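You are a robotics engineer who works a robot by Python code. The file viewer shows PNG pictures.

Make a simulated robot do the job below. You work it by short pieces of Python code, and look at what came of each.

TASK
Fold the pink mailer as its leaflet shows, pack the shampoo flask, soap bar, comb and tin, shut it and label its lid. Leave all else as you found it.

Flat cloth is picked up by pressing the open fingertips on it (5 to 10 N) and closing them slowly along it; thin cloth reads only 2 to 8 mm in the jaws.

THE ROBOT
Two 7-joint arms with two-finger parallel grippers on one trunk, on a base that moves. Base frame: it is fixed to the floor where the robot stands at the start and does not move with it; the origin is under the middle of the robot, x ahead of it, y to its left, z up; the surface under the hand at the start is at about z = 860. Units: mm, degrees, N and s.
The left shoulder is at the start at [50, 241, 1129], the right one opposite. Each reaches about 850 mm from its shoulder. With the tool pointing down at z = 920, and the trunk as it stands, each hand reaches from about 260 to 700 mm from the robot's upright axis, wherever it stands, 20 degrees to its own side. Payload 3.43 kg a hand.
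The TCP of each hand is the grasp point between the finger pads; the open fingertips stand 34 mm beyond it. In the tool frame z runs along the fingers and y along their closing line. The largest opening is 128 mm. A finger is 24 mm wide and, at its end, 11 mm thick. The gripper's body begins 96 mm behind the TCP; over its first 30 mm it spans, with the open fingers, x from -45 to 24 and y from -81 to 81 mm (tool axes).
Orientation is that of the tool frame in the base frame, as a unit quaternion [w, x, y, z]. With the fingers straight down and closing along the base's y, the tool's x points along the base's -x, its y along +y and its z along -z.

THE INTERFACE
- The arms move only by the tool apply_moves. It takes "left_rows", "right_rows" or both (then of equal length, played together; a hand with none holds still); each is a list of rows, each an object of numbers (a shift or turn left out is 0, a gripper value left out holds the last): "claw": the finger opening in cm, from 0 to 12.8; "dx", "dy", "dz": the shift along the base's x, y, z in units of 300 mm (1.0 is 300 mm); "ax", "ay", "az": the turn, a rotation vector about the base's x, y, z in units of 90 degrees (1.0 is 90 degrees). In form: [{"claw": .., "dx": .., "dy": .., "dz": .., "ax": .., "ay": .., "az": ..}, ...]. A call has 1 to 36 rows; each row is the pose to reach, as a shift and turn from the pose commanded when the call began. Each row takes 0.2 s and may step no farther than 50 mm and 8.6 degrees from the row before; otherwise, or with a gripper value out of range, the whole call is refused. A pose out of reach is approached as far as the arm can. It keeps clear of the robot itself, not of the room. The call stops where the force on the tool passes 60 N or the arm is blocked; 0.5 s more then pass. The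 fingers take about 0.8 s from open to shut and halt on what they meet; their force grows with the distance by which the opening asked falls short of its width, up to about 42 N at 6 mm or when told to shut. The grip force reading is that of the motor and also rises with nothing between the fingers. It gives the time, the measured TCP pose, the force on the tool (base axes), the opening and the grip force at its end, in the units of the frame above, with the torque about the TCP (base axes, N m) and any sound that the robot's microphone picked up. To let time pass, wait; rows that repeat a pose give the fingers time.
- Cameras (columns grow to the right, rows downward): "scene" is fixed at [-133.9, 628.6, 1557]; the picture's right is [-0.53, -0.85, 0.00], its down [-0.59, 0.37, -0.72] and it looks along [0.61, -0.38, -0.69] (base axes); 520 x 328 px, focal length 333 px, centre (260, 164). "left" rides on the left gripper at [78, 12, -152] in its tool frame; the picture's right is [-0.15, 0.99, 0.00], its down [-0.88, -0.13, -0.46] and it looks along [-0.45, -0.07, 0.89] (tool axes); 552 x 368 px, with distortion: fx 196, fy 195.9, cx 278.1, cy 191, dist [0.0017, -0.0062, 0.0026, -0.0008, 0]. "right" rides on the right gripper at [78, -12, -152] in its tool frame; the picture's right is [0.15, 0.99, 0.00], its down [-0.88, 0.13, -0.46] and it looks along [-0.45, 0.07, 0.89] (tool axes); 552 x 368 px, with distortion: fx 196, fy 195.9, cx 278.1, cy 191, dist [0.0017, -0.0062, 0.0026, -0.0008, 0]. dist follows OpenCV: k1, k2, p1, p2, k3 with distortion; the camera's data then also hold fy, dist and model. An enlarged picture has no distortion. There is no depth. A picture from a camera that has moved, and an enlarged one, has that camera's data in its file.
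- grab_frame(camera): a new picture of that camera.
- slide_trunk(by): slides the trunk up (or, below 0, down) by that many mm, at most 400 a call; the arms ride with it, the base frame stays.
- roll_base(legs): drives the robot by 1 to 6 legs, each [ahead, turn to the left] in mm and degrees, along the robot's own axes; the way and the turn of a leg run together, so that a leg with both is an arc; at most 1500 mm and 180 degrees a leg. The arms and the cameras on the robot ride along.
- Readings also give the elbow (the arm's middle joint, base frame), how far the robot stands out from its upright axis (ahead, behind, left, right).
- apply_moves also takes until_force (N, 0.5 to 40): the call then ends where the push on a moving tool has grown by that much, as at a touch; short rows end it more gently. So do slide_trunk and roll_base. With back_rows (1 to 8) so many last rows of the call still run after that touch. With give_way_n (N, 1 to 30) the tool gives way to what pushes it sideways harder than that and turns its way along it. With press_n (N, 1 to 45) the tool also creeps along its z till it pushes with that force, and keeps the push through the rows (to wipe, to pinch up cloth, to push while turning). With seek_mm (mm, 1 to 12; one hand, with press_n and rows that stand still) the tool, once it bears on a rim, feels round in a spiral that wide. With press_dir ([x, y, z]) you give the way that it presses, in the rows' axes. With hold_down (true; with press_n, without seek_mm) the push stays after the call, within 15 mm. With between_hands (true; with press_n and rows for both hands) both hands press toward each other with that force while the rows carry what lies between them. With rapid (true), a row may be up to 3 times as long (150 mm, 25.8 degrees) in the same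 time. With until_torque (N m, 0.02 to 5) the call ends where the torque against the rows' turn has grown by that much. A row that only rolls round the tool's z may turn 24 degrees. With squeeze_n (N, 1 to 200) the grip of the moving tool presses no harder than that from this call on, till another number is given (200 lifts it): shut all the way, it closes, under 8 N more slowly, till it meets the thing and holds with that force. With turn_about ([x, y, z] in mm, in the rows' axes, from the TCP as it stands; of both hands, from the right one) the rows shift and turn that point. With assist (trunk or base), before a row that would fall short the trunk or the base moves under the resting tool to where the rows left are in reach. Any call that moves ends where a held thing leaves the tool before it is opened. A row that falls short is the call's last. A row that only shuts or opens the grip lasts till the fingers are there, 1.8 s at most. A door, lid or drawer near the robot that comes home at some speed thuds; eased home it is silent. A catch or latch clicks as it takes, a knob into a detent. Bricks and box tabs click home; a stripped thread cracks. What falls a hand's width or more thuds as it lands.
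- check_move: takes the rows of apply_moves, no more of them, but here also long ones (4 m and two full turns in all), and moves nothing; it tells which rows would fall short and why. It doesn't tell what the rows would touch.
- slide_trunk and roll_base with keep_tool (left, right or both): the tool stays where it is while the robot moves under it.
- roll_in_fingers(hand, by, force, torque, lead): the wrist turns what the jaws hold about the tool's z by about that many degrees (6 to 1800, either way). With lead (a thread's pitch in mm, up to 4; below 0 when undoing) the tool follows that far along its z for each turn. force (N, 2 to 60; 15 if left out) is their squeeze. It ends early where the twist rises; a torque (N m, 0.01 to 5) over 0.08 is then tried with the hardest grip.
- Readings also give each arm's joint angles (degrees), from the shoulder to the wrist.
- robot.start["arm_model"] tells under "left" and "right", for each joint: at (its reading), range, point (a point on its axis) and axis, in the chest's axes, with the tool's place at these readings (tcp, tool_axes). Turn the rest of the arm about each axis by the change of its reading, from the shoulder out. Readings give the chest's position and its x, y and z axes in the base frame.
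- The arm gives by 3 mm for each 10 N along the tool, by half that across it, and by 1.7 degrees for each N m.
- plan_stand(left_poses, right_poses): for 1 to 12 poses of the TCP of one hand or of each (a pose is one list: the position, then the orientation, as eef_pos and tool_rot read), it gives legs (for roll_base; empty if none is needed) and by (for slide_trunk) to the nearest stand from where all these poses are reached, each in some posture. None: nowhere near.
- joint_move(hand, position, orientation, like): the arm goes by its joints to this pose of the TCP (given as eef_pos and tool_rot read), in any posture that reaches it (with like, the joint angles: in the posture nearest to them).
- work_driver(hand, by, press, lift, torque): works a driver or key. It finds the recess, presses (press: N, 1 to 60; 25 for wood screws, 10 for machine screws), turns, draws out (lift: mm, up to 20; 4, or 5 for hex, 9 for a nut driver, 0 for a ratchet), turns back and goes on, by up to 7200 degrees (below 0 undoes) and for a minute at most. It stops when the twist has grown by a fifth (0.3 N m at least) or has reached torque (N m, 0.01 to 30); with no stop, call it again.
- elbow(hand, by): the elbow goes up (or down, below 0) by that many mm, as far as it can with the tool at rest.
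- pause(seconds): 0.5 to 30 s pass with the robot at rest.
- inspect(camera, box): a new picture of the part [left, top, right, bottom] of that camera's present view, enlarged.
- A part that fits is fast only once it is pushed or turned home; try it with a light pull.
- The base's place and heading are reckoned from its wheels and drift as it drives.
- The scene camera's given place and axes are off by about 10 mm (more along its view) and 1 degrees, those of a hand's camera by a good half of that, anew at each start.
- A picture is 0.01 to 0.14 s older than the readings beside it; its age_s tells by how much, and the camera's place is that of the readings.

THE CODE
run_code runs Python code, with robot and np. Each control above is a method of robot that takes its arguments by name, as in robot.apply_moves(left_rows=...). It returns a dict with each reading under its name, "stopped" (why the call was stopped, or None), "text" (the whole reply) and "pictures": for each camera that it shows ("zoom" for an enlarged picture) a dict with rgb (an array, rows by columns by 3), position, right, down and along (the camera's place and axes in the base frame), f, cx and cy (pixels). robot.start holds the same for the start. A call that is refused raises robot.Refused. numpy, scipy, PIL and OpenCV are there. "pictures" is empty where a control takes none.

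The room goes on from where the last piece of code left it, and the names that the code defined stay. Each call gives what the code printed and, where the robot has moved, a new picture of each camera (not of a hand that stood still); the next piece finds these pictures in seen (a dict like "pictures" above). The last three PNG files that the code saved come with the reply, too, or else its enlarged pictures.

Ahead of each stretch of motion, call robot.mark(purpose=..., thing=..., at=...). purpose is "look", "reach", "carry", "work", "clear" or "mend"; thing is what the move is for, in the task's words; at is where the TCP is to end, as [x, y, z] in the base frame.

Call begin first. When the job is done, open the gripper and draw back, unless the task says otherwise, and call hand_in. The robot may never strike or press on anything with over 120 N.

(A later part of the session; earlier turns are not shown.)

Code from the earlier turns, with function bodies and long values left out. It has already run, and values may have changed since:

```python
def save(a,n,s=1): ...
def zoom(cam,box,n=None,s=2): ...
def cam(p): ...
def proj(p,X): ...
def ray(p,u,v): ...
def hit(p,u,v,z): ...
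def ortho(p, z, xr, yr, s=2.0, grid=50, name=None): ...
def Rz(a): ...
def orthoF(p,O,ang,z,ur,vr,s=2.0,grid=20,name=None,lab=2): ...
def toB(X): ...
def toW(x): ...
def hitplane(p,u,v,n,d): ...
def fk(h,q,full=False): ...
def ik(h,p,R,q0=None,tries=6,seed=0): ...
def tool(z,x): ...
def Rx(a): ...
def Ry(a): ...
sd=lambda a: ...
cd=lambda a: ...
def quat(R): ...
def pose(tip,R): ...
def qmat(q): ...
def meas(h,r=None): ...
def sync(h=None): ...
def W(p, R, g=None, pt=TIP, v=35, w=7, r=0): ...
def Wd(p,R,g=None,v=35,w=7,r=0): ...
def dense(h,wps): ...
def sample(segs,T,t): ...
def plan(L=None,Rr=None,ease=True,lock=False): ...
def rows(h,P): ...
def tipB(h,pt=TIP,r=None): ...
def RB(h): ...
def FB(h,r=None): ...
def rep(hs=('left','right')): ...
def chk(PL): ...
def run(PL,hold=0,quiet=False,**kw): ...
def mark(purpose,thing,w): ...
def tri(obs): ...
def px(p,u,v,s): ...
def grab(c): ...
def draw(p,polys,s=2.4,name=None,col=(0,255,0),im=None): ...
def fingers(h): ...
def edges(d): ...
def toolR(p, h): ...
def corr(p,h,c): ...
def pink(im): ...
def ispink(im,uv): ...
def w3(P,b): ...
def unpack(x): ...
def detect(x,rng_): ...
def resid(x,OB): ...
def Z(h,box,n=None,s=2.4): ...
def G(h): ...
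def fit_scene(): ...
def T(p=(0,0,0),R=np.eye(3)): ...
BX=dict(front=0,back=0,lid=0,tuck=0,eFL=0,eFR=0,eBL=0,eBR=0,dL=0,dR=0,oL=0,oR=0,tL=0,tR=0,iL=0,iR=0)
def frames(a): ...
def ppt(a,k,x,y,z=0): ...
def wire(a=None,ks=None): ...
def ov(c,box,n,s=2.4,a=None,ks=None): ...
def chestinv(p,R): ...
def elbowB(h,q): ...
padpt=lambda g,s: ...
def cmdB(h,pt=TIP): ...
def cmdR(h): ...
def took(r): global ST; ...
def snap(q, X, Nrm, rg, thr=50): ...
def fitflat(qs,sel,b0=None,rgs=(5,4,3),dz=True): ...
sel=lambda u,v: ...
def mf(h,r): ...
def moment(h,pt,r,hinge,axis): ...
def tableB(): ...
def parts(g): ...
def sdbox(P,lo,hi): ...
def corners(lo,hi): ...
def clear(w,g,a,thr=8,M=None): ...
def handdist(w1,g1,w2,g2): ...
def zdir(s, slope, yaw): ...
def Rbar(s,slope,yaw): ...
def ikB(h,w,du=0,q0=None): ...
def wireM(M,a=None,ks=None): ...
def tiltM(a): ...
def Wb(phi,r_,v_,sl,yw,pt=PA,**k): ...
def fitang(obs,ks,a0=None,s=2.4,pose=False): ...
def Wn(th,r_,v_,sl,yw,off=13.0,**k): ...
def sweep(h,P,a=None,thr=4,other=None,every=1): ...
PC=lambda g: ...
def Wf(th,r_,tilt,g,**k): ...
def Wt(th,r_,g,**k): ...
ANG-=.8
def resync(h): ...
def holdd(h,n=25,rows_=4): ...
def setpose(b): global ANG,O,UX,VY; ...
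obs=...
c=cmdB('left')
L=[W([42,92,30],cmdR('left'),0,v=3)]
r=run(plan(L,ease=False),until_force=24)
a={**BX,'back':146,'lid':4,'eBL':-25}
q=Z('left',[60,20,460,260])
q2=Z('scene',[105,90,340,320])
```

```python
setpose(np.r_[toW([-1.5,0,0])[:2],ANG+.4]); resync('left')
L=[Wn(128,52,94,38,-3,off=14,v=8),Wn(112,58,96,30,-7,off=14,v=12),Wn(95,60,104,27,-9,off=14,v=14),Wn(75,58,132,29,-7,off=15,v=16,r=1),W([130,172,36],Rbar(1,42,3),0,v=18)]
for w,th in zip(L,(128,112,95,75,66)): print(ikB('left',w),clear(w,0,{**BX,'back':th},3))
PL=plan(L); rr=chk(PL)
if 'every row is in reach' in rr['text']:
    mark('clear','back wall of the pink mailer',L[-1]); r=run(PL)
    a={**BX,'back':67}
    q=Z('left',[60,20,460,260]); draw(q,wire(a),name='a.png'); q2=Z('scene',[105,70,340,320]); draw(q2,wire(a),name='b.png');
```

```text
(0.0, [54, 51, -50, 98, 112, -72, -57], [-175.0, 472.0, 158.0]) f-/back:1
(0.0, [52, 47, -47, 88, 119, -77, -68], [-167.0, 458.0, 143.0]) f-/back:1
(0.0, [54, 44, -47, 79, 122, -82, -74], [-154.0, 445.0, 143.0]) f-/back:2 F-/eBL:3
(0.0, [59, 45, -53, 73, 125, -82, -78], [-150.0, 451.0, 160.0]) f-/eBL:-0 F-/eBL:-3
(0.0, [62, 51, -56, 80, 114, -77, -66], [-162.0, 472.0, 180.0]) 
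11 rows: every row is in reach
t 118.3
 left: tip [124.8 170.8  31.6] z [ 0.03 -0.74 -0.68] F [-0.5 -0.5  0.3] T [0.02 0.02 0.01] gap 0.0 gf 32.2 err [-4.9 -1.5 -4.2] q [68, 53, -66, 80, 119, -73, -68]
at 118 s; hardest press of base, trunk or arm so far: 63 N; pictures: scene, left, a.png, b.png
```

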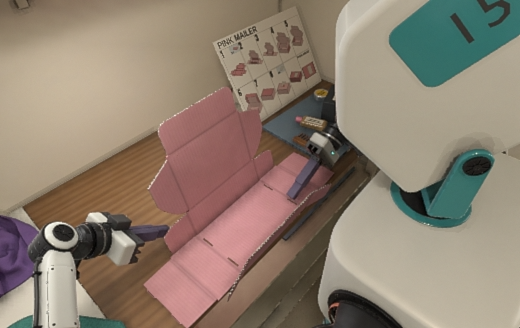

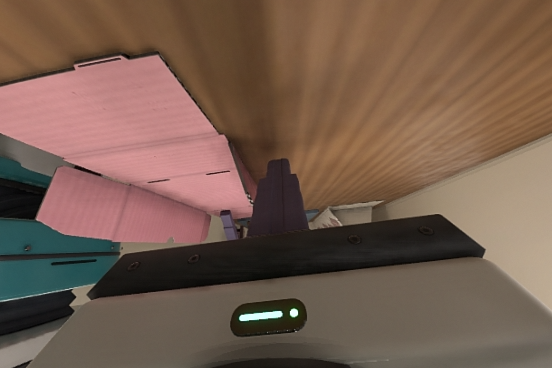

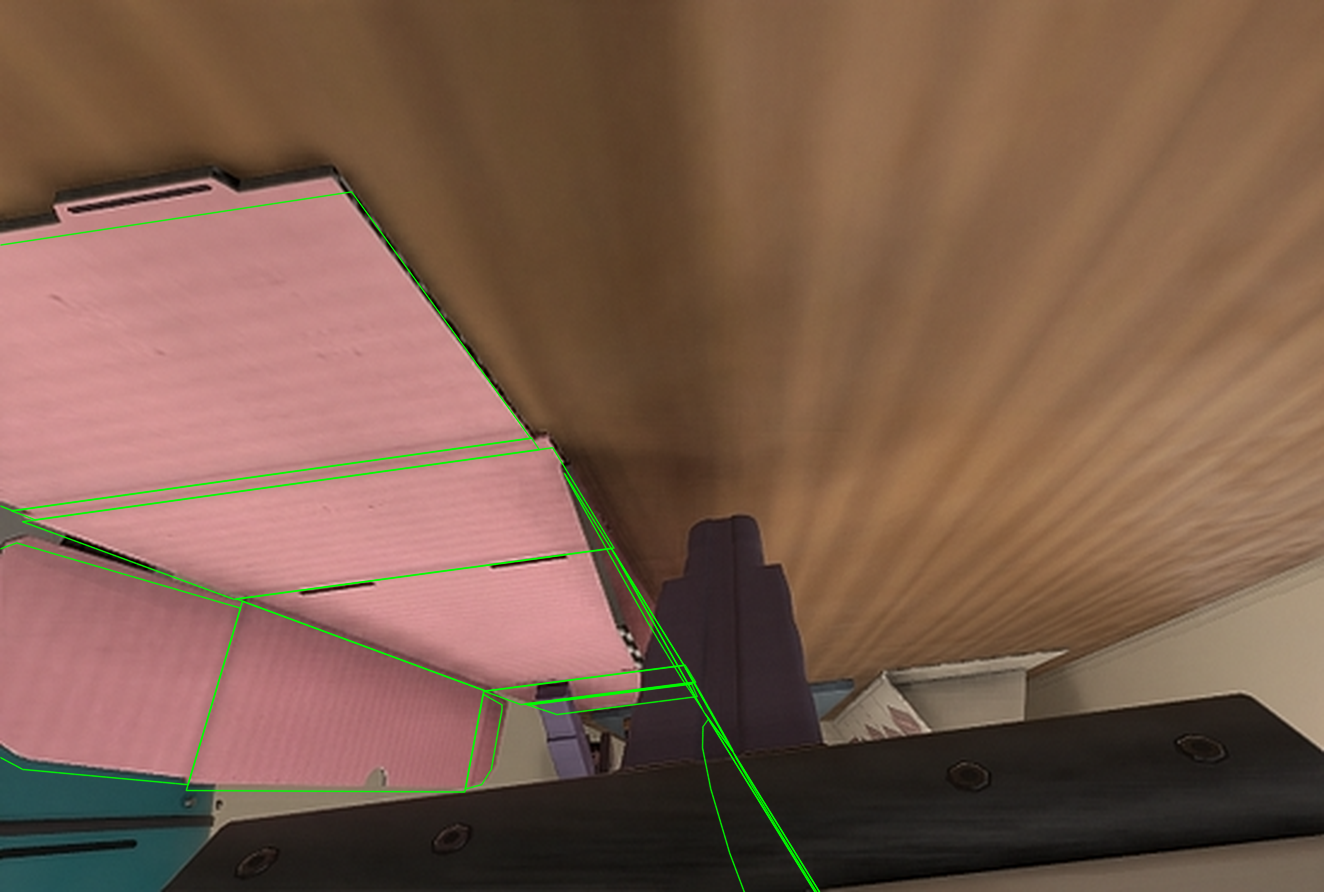

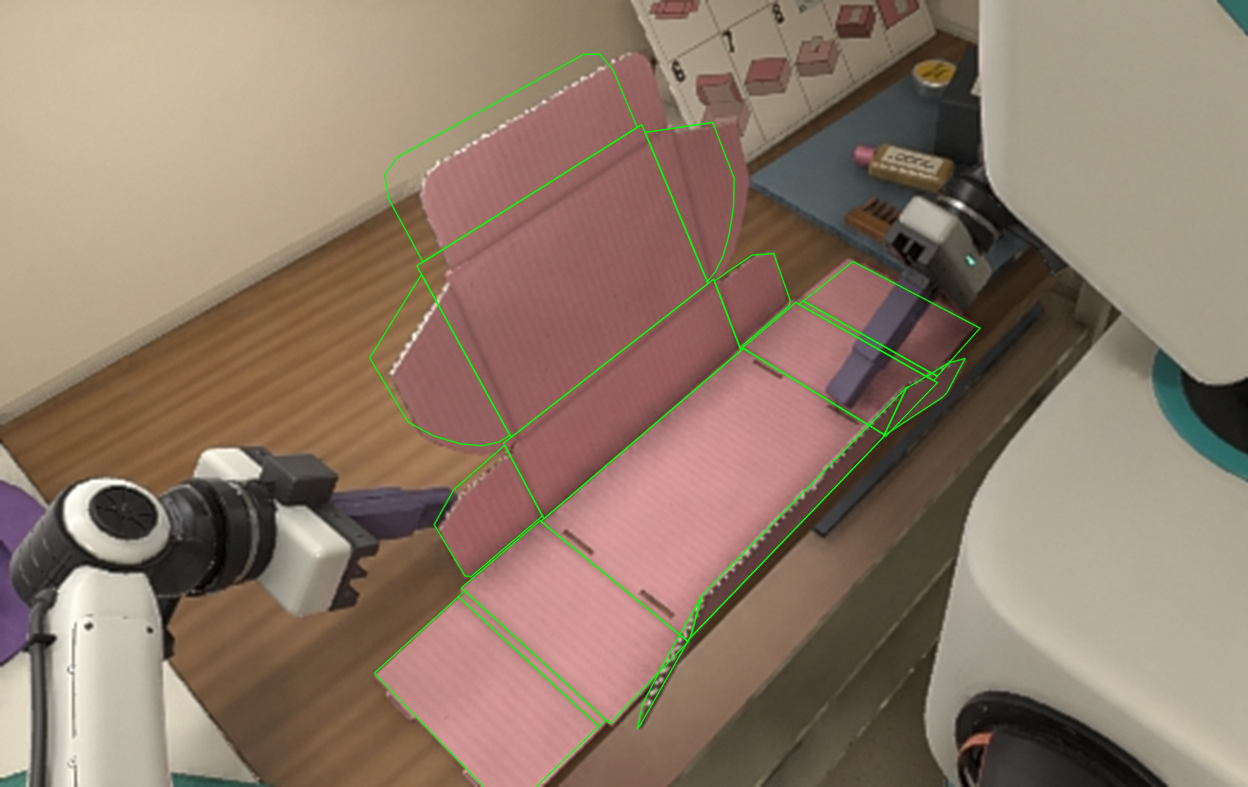

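```python
sync('left'); BX.update(back=73,lid=0,dL=10,dR=-2)
def earpt(k,e,wall,al=32,out=50,off=11):
    fb=k[1]; s=1 if k[2]=='L' else -1; a={**BX,k:e,('back' if fb=='B' else 'front'):wall}
    return ppt(a,k,al if fb=='B' else -al,s*out,-off),a
SCH=[(15,84,44,3),(35,85,46,6),(60,82,48,8),(85,77,50,10),(110,72,50,10),(132,68,50,10),(152,66,50,10)]
L=[]
for e,wl,sl,yw in SCH:
    p,a=earpt('eBL',e,wl); w=W(p,Rbar(1,sl,yw),0,v=13); L.append(w); print(e,p.round(),ikB('left',w)[0],clear(w,0,a,5))
PL=plan(L); chk(PL);
```

```text
15 [ 80. 170.  33.] 0.0 f-/eBL:-2 F-/eBL:-2
35 [ 62. 167.  34.] 0.0 f-/eBL:-2 F-/eBL:2
60 [ 46. 154.  38.] 0.0 f+/eBL:3 f-/eBL:-2
85 [ 39. 135.  43.] 0.0 f+/eBL:2 f-/eBL:-1
110 [ 41. 113.  47.] 0.0 f+/eBL:0 f-/eBL:3
132 [50. 94. 47.] 0.0 f+/eBL:0
152 [62. 80. 44.] 0.0 f+/eBL:0
15 rows: every row is in reach
at 118 s; hardest press of base, trunk or arm so far: 63 N; pictures: scene
```

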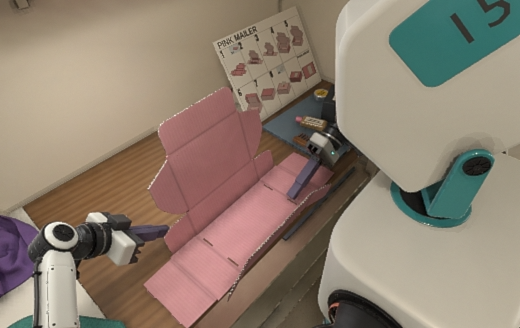

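```python
mark('work','left rear ear of the pink mailer',L[-1]); r=run(PL)
a={**BX,'back':66,'eBL':152}
q=Z('left',[120,60,460,260]); draw(q,wire(a),name='a.png'); q2=Z('scene',[105,70,340,320]); draw(q2,wire(a),name='b.png'); q3=Z('right',[220,100,420,250]); draw(q3,wire(a),name='c.png');
```

```text
t 121.8
 left: tip [61.2 80.6 45.4] z [ 0.12 -0.64 -0.76] F [-0.5  4.   3.2] T [-0.2  -0.05  0.12] gap 0.0 gf 32.5 err [-0.7  0.4  1.7] q [72, 54, -71, 109, 100, -61, -30]
at 122 s; hardest press of base, trunk or arm so far: 63 N; pictures: scene, left, a.png, b.png, c.png
```

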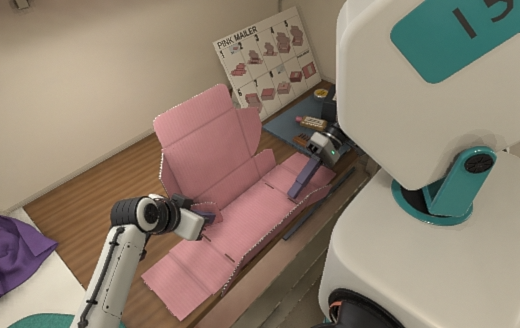

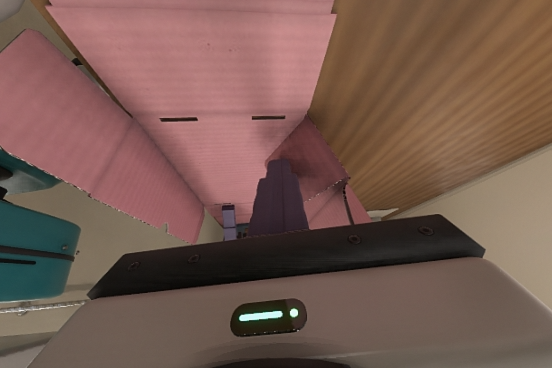

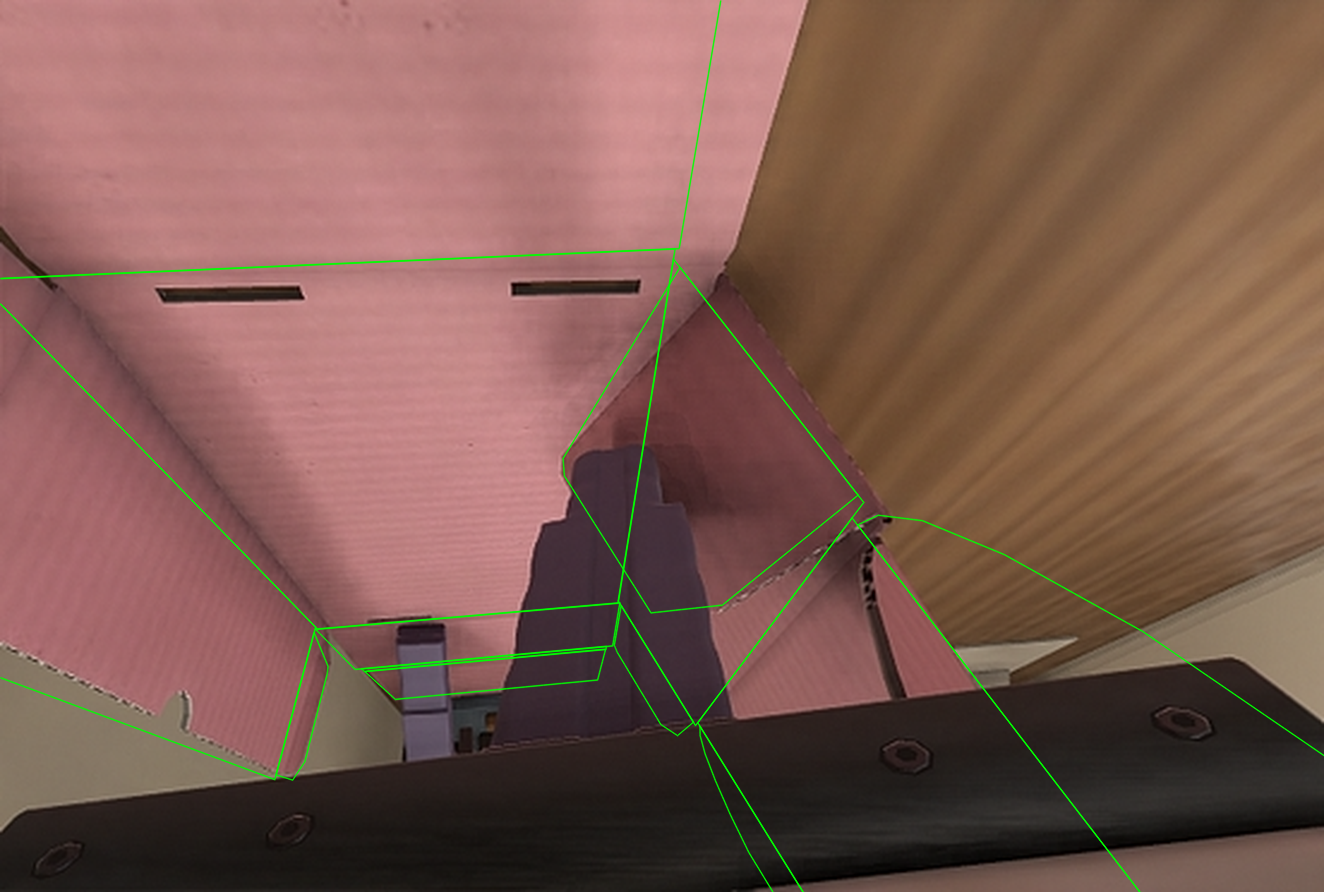

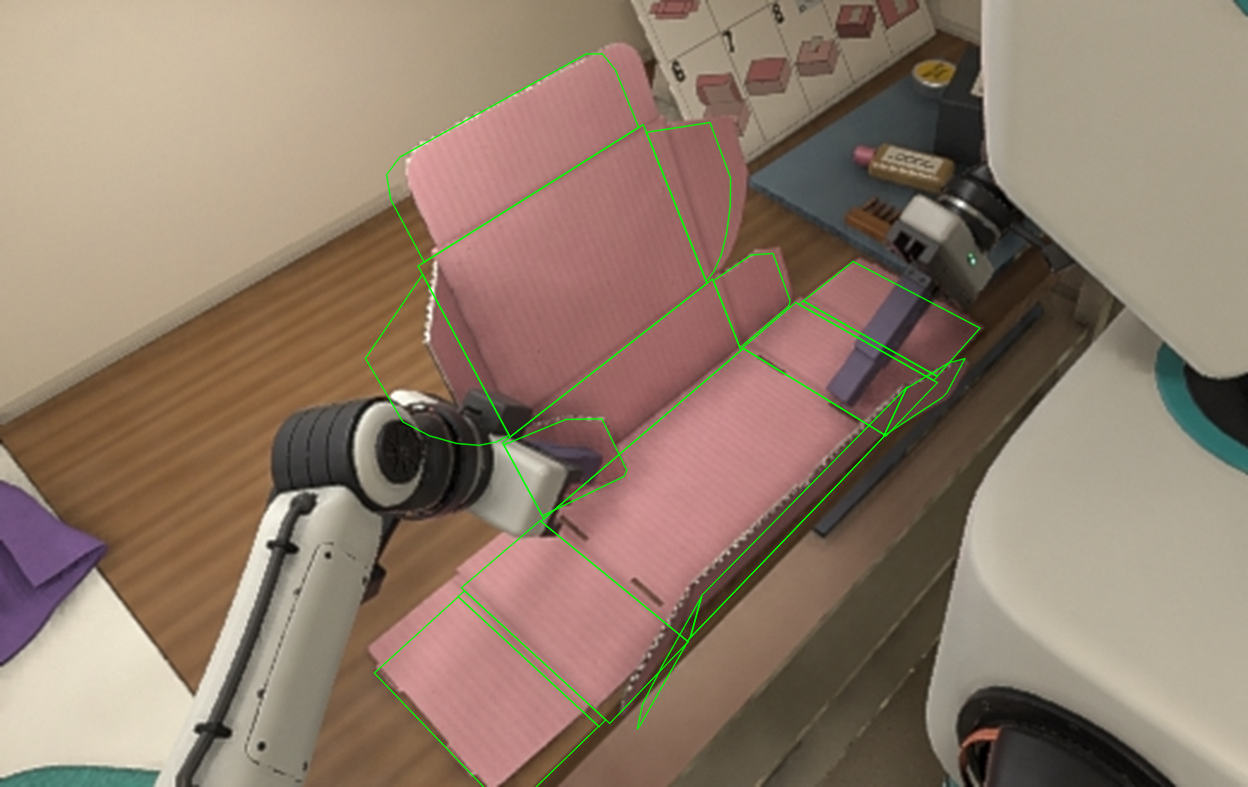

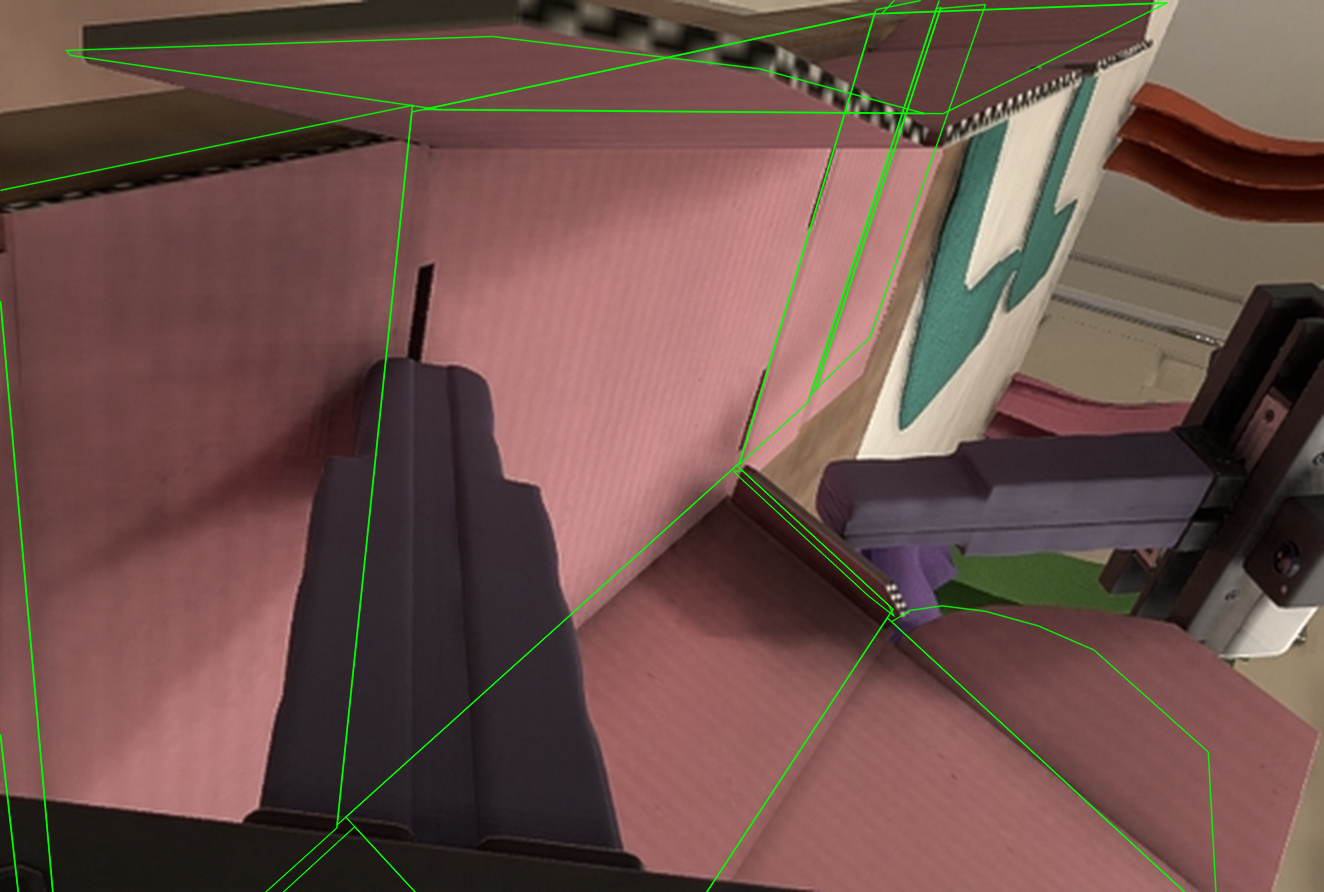

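```python
obs=[(q,157,294,'floor',-58,116.5),(q,303,293,'floor',-25.4,116.5),(q,512,289,'floor',25.4,116.5),(q,640,286,'floor',58,116.5),(q,885,520,'back',77,119.3),(q,563,457,'eBL',3,71),(q,718,610,'eBL',72,50),(q,872,605,'dL',68,68) if False else (q,182,690,'front',-67,0),
(q2,368,649,'iL',73,76.1),(q2,457,571,'oL',80,78),(q2,978,326,'iR',-73,-76.1),(q2,859,260,'iR',73,-76.1),(q2,434,250,'lid',153,112),(q2,426,341,'dL',122,68),(q2,733,116,'dR',122,-68),(q2,604,418,'eBL',59,74.7),(q2,779,248,'eBR',59,-74.7),(q3,1319,733,'dL',122,68),(q3,1183,625,'dL',68,68),(q3,935,143,'front',-77.2,-119.3),(q3,1150,44,'front',-77.2,119.3)]
a=fitang(obs,['back','lid','eBL','dL','dR','front'],{**BX,'back':70,'eBL':140,'dL':60},pose=True)
```

```text
{'back': 71.8, 'lid': -0.8, 'eBL': 143.7, 'dL': 47.9, 'dR': 3.1, 'front': 76.2} [ 9.4 -3.9 -1.9] [1.1 1.1 0.4 0.3 2.  1.6 1.9 3.3 1.7 2.5 2.3 3.5 3.8 2.8 1.  1.4 0.7 0.7
 3.4 1.2 1.8]
at 122 s; hardest press of base, trunk or arm so far: 63 N; pictures: none, as the robot has not moved
```

```python
setpose(np.r_[toW([9.4,-3.9,0])[:2],ANG-1.9]); BX.update(back=72,dL=25,front=76.5)
c=cmdB('left'); print(c)
L=[W(c+[6,-3,-3],cmdR('left'),0,v=5)]
mark('work','left rear ear of the pink mailer',L[-1]); run(plan(L),quiet=True)
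L=[W(earpt('eBL',125,70,off=14)[0],Rbar(1,50,12),0,v=13),W(earpt('eBL',95,72,off=16)[0],Rbar(1,50,12),0,v=15),W([28,160,48],Rbar(1,49,10),0,v=20,r=1),W([-70,232,55],Rbar(1,48,4),0,v=35,r=1.5),W([-135,215,42],Rbar(1,48,0),0,v=30,r=1),W([-132,170,33],Rbar(1,48,0),0,v=20)]
PL=plan(L); sweep('left',PL['left'],a={**BX,'eBL':78}); print(ikB('left',L[-1])); rr=chk(PL)
if 'every row is in reach' in rr['text']:
    mark('reach','left front ear of the pink mailer',L[-1]); r=run(PL)
    BX.update(eBL=80)
    q=Z('left',[150,40,520,260]); draw(q,wire(),name='a.png'); q2=Z('scene',[105,70,340,320]); draw(q2,wire(),name='b.png'); q3=Z('right',[220,100,420,250]); draw(q3,wire(),name='c.png');
```

```text
[49.47767526 85.90447761 43.53141756]
  row 0 [52. 88. 42.] F+/eBL:-7 F-/eBL:-3 body/dL:-8 999
  row 1 [46. 98. 46.] f+/eBL:0 f-/eBL:3 F+/eBL:-9 F-/eBL:-6 body/dL:-2 999
  row 2 [ 43. 111.  47.] f+/eBL:-6 f-/eBL:-5 F+/eBL:-6 F-/eBL:-8 body/dL:2 999
  row 3 [ 41. 125.  47.] f+/eBL:-6 f-/eBL:-6 F+/eBL:3 F-/eBL:0 999
  row 4 [ 36. 141.  47.] f+/eBL:1 f-/eBL:-2 999
(0.0, [16, 89, -24, 135, 117, -58, -57], [-358.0, 546.0, 263.0])
15 rows: every row is in reach
t 126.1
 left: tip [-131.4  169.6   33.3] z [ 0.   -0.67 -0.74] F [-0.1 -0.6  0.2] T [-0.03 -0.04  0.03] gap 0.0 gf 32.4 err [ 0.5 -0.4  0.3] q [56, 89, -65, 135, 118, -57, -57]
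at 126 s; hardest press of base, trunk or arm so far: 63 N; pictures: scene, left, a.png, b.png, c.png
```

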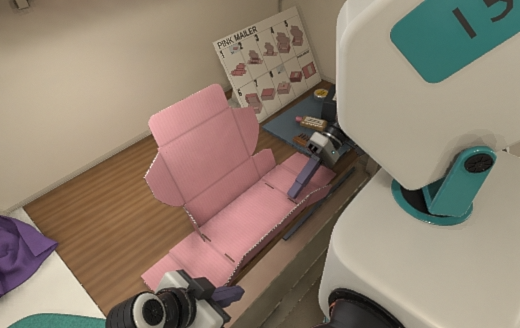

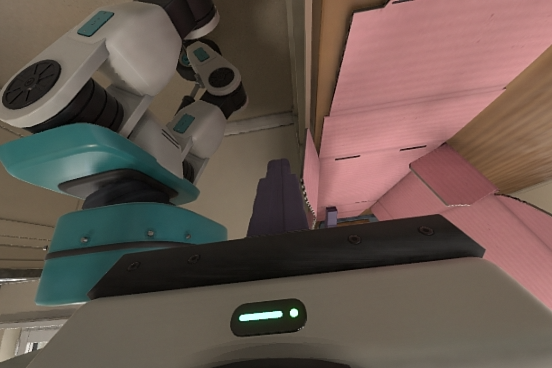

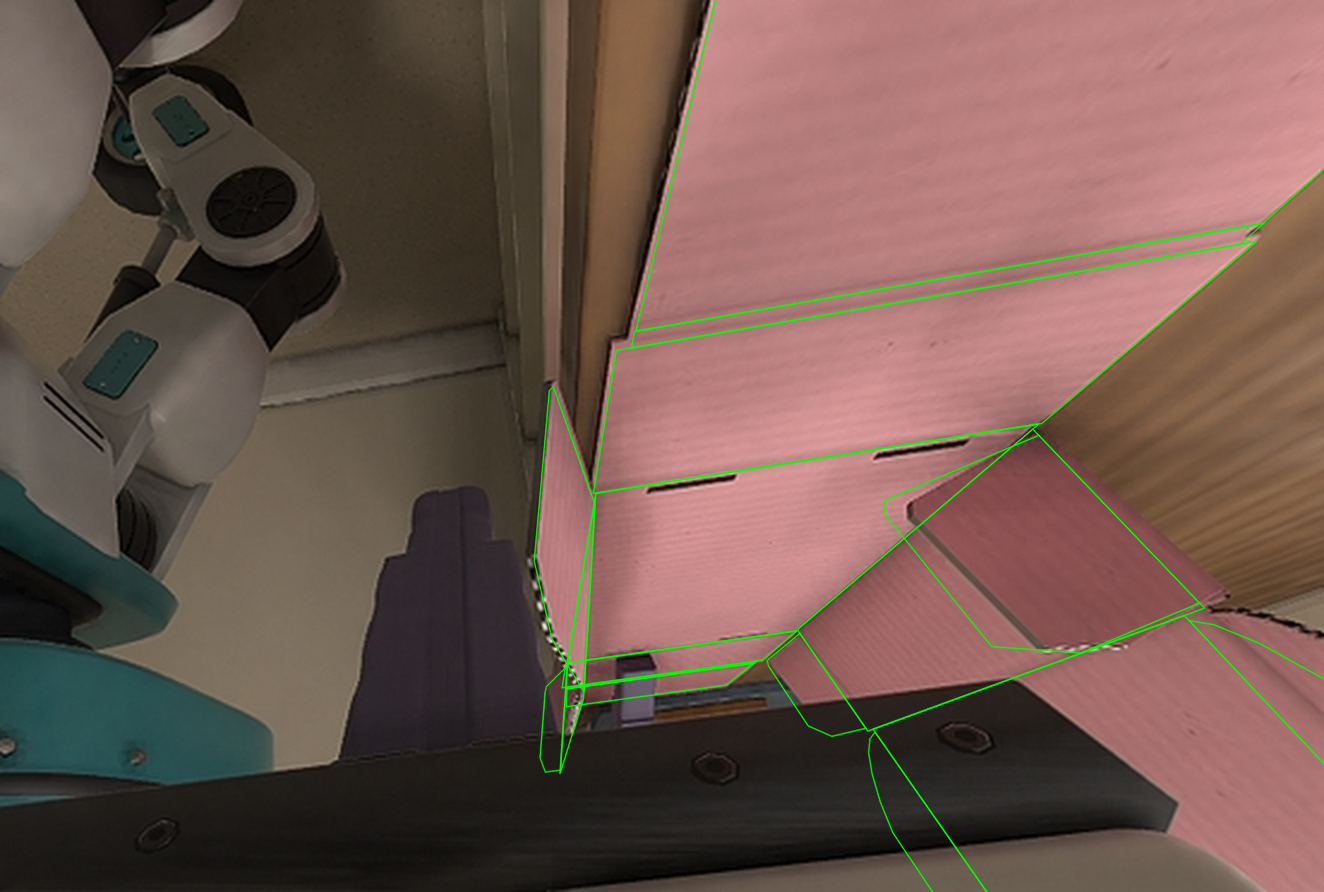

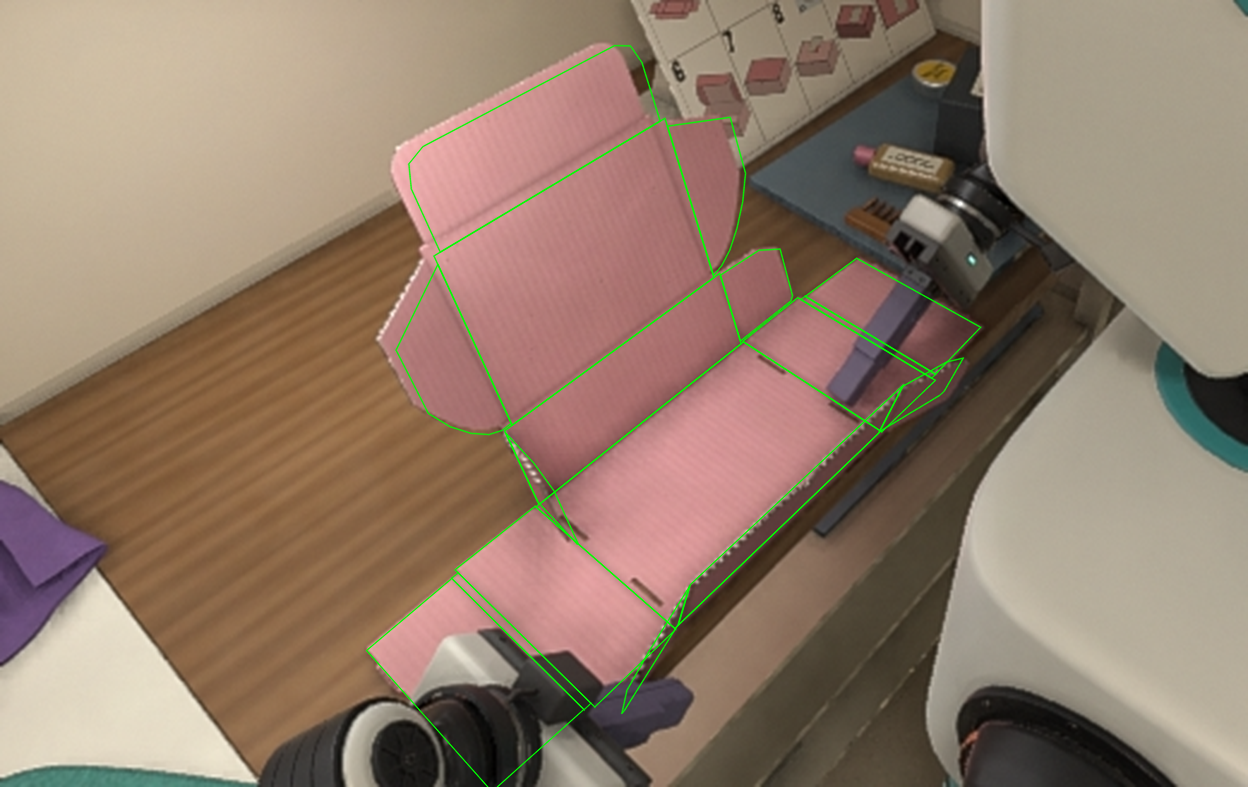

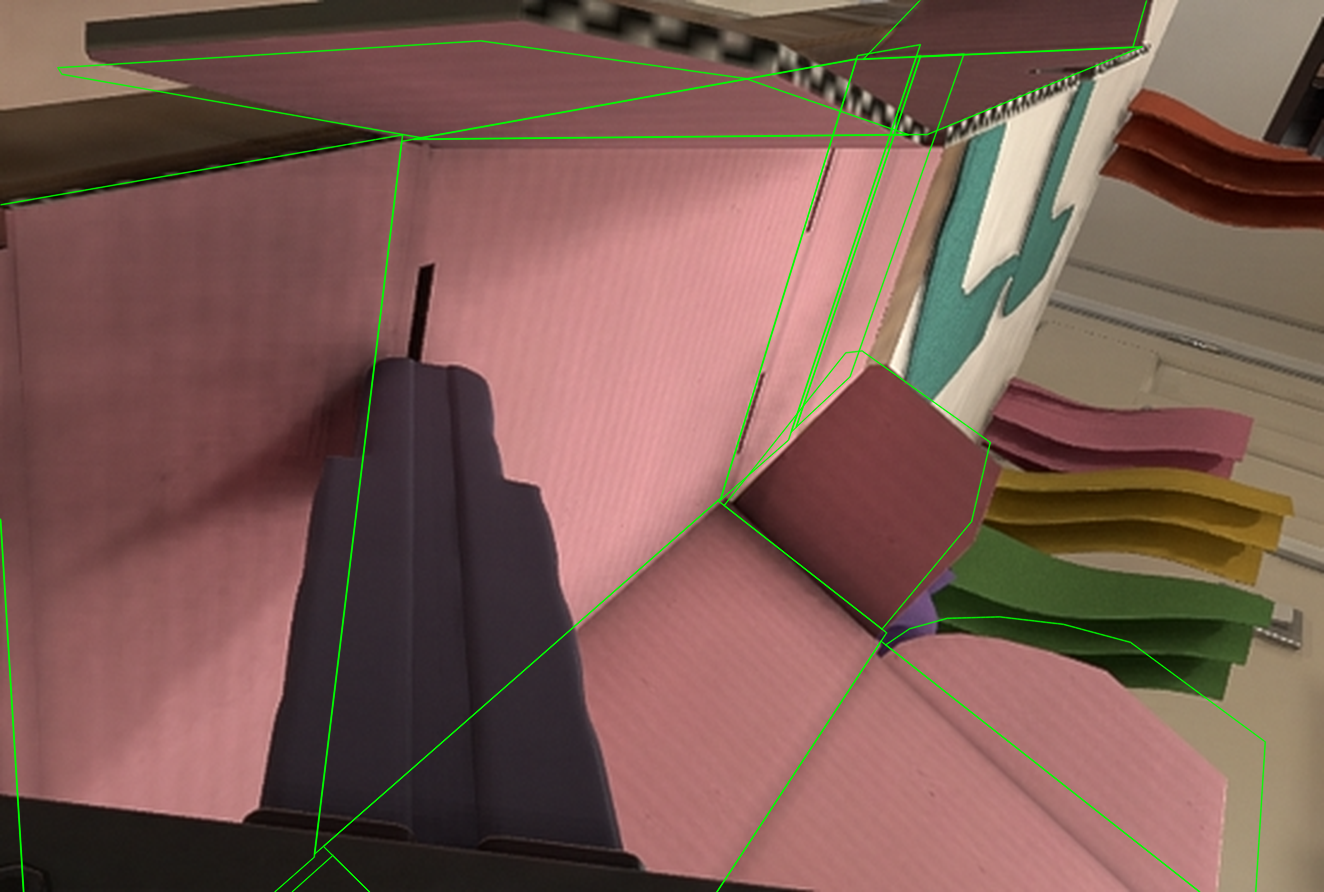

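```python
BX.update(back=67.5,lid=-1.5,eBL=77,dL=20)
SCH=[(5,85,48,0),(30,88,49,0),(58,86,50,-2),(85,80,50,-4),(110,76,50,-6),(134,73,50,-8),(158,71,50,-8)]
L=[]
for e,wl,sl,yw in SCH:
    p,a=earpt('eFL',e,wl); w=W(p,Rbar(1,sl,yw),0,v=13); L.append(w); print(e,p.round(),clear(w,0,a,5))
PL=plan(L); rr=chk(PL)
if 'every row is in reach' in rr['text']:
    mark('work','left front ear of the pink mailer',L[-1]); r=run(PL)
    a={**BX,'front':72,'eFL':155}
    q=Z('left',[120,40,480,260]); draw(q,wire(a),name='a.png'); q2=Z('scene',[105,70,340,320]); draw(q2,wire(a),name='b.png')
```

```text
5 [-88. 170.  32.] f+/eFL:-2 F+/eFL:-3
30 [-65. 168.  33.] f+/eFL:-3 F+/eFL:3
58 [-45. 155.  35.] f+/eFL:-2 f-/eFL:2
85 [-36. 135.  41.] f+/eFL:1 f-/eFL:1
110 [-38. 113.  44.] f+/eFL:2 f-/eFL:1
134 [-47.  92.  44.] f+/eFL:5 f-/eFL:1
158 [-62.  77.  40.] f-/eFL:-0
15 rows: every row is in reach
t 129.7
 left: tip [-62.1  77.1  39.7] z [-0.09 -0.63 -0.77] F [0.3 1.3 0.5] T [ 0.01  0.02 -0.02] gap 0.0 gf 32.4 err [ 0.  -0.  -0.7] q [70, 58, -71, 121, 108, -67, -43]
at 130 s; hardest press of base, trunk or arm so far: 63 N; pictures: scene, left, a.png, b.png
```

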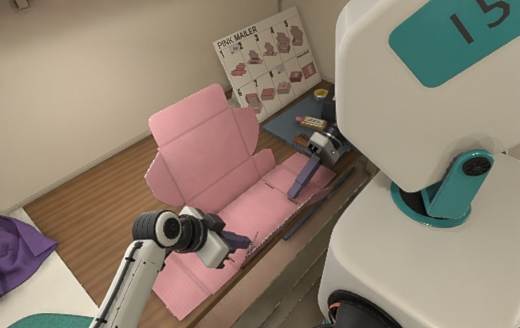

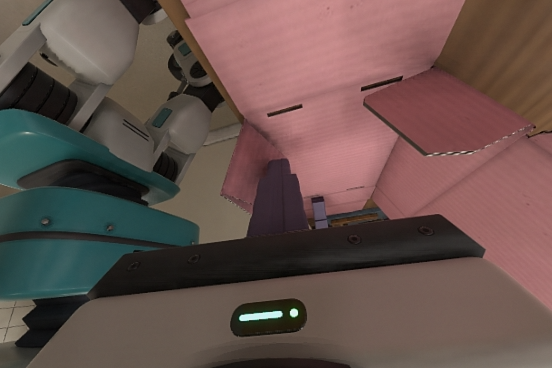

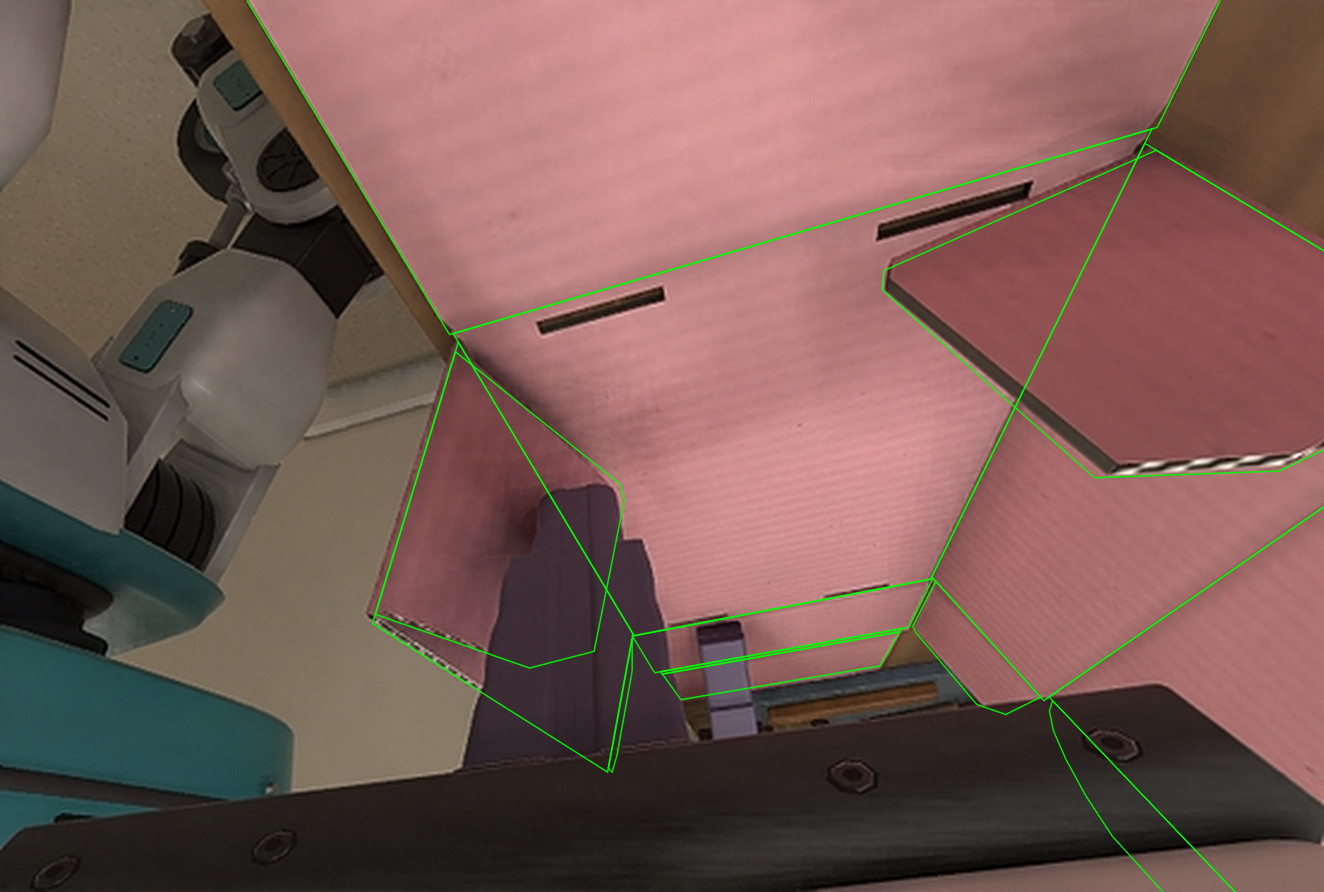

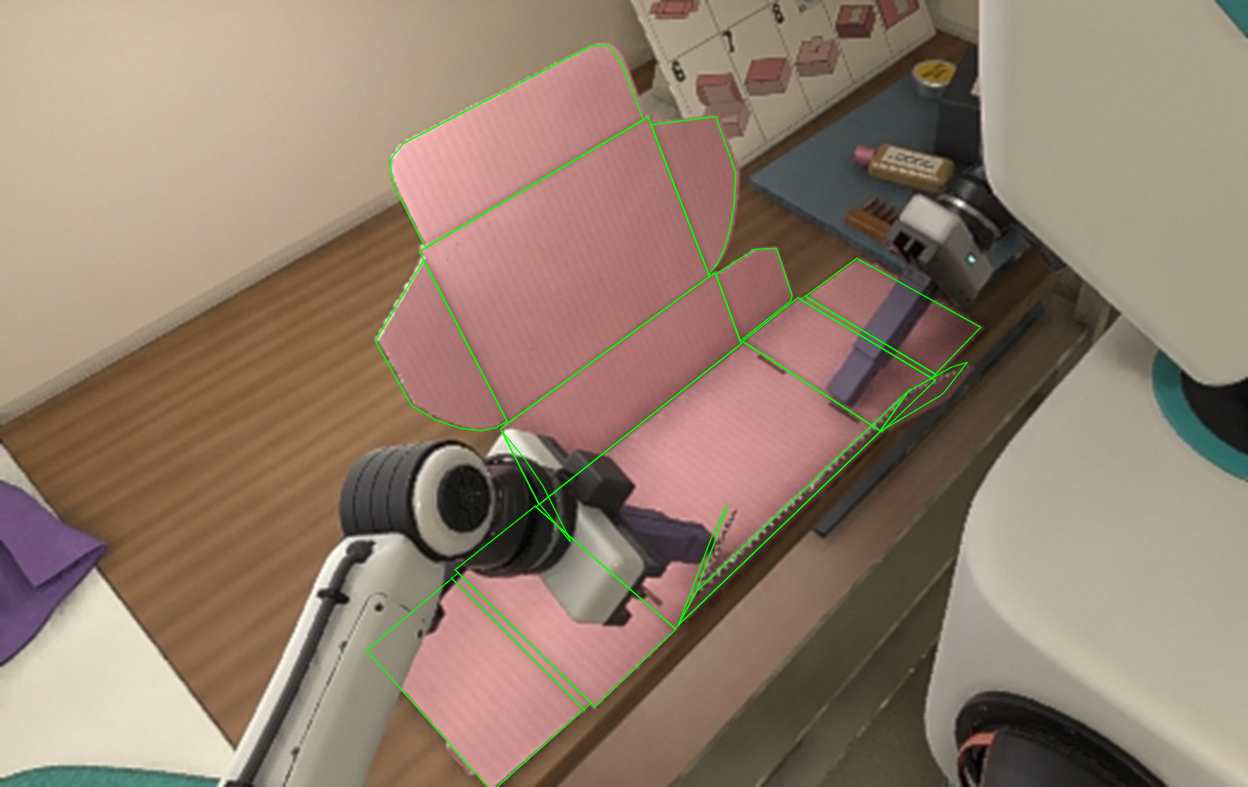

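```python
RLh=Rbar(1,58,0)
L=[W(earpt('eFL',130,73,off=14)[0],Rbar(1,50,-6),0,v=13),W(earpt('eFL',100,76,off=17)[0],Rbar(1,52,-3),0,v=15),W([-18,150,42],Rbar(1,55,0),0,v=18,r=1),W([0,172,28],RLh,60,v=16,r=1),W([0,172,9],RLh,70,v=8)]
PL=plan(L); sweep('left',PL['left'][4:],a={**BX,'eFL':84}); 
mark('reach','left side panel of the pink mailer',L[-1]); run(PL,quiet=True); holdd('left',22)
BX.update(eFL=85)
q=Z('left',[120,60,480,260]); draw(q,wire(),name='a.png'); q2=Z('scene',[105,70,340,320]); draw(q2,wire(),name='b.png')
RR=lambda sl,yw: tool(zdir(-1,sl,yw),[-1,0,0])
Rr=[W(tipB('right')+[0,-6,26],RR(36,2),0,v=15,r=1),W([20,-215,48],RR(40,12),0,v=30,r=1.5),W([118,-228,48],RR(42,12),0,v=30,r=1),W([136,-205,38],RR(42,8),0,v=20,r=.6),W([134,-168,33],RR(42,6),0,v=20)]
SCH=[(12,84,42,12),(35,87,42,20),(60,87,42,24),(85,84,42,26),(110,80,42,27),(132,73,42,27),(156,68,42,27)]
R2=[]
for e,wl,sl,yw in SCH:
    p,a=earpt('eBR',e,wl,off=12); w=W(p,RR(sl,yw),0,v=13); R2.append(w); print(e,p.round(),ikB('right',w),clear(w,0,a,5),'| upright:',clear(w,0,{**a,'back':90},12))
PL=plan(None,Rr); sweep('right',PL['right']); chk(plan(None,Rr+R2)); print(ikB('right',Rr[-1]))
```

```text
row 0 [-36. 127.  44.] f+/eFL:-6 f-/eFL:-4 999
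  row 1 [-25. 141.  43.] f+/eFL:3 999
  row 6 [  0. 172.  13.] f+/table:6 f-/table:6 999
  row 7 [  0. 172.   9.] f+/oL:1 f-/oL:1 f+/table:3 f-/table:3 999
t 134.3
 left: tip [  2.3 171.4  10. ] z [ 0.   -0.54 -0.84] F [-2.1  2.1 22.6] T [-0.1   0.25 -0.04] gap 71.5 gf 5.5 err [-0.3  1.9  6. ] q [70, 63, -71, 109, 106, -72, -50]
12 [  84. -171.   32.] (0.0, [54, 61, -53, 98, 111, -64, 29], [-222.0, -508.0, 184.0]) f+/eBR:-4 f-/eBR:-2 F+/eBR:-4 F-/eBR:1 | upright: f+/eBR:1 f-/eBR:3 F+/eBR:-0 F-/eBR:2
35 [  62. -167.   34.] (0.0, [47, 67, -49, 111, 104, -56, 37], [-254.0, -524.0, 189.0]) f+/eBR:-2 f-/eBR:1 F+/eBR:1 | upright: f+/eBR:-1 f-/eBR:2 F+/eBR:3 F-/eBR:8
60 [  43. -155.   35.] (0.0, [43, 69, -46, 119, 97, -52, 45], [-268.0, -530.0, 189.0]) f+/eBR:-2 f-/eBR:4 | upright: f+/eBR:-1 f-/eBR:5 F+/eBR:9
85 [  34. -136.   38.] (0.0, [45, 69, -49, 123, 91, -50, 52], [-265.0, -529.0, 191.0]) f+/eBR:1 | upright: f+/eBR:1 f-/eBR:8
110 [  34. -113.   41.] (0.0, [48, 66, -52, 125, 85, -51, 59], [-249.0, -521.0, 185.0]) f+/eBR:4 | upright: f+/eBR:2 f-/eBR:8
132 [ 45. -95.  45.] (0.0, [52, 62, -54, 123, 82, -52, 63], [-228.0, -508.0, 178.0]) f+/eBR:3 | upright: f+/eBR:-4 f-/eBR:0
156 [ 62. -79.  42.] (0.0, [55, 57, -57, 120, 81, -53, 64], [-207.0, -495.0, 173.0]) f+/eBR:4 f-/eBR:4 | upright: f+/back:5 f-/back:5 f+/eBR:-6 f-/eBR:-6 F+/eBR:5 F-/eBR:8
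  row 0 [ -32. -119.   10.] f-/floor:2 f-/oR:-0 f+/table:10 f-/table:1 999
29 rows: every row is in reach
(0.0, [62, 50, -57, 78, 113, -74, 22], [-168.0, -468.0, 181.0])
at 134 s; hardest press of base, trunk or arm so far: 63 N; pictures: scene, left, a.png, b.png
```

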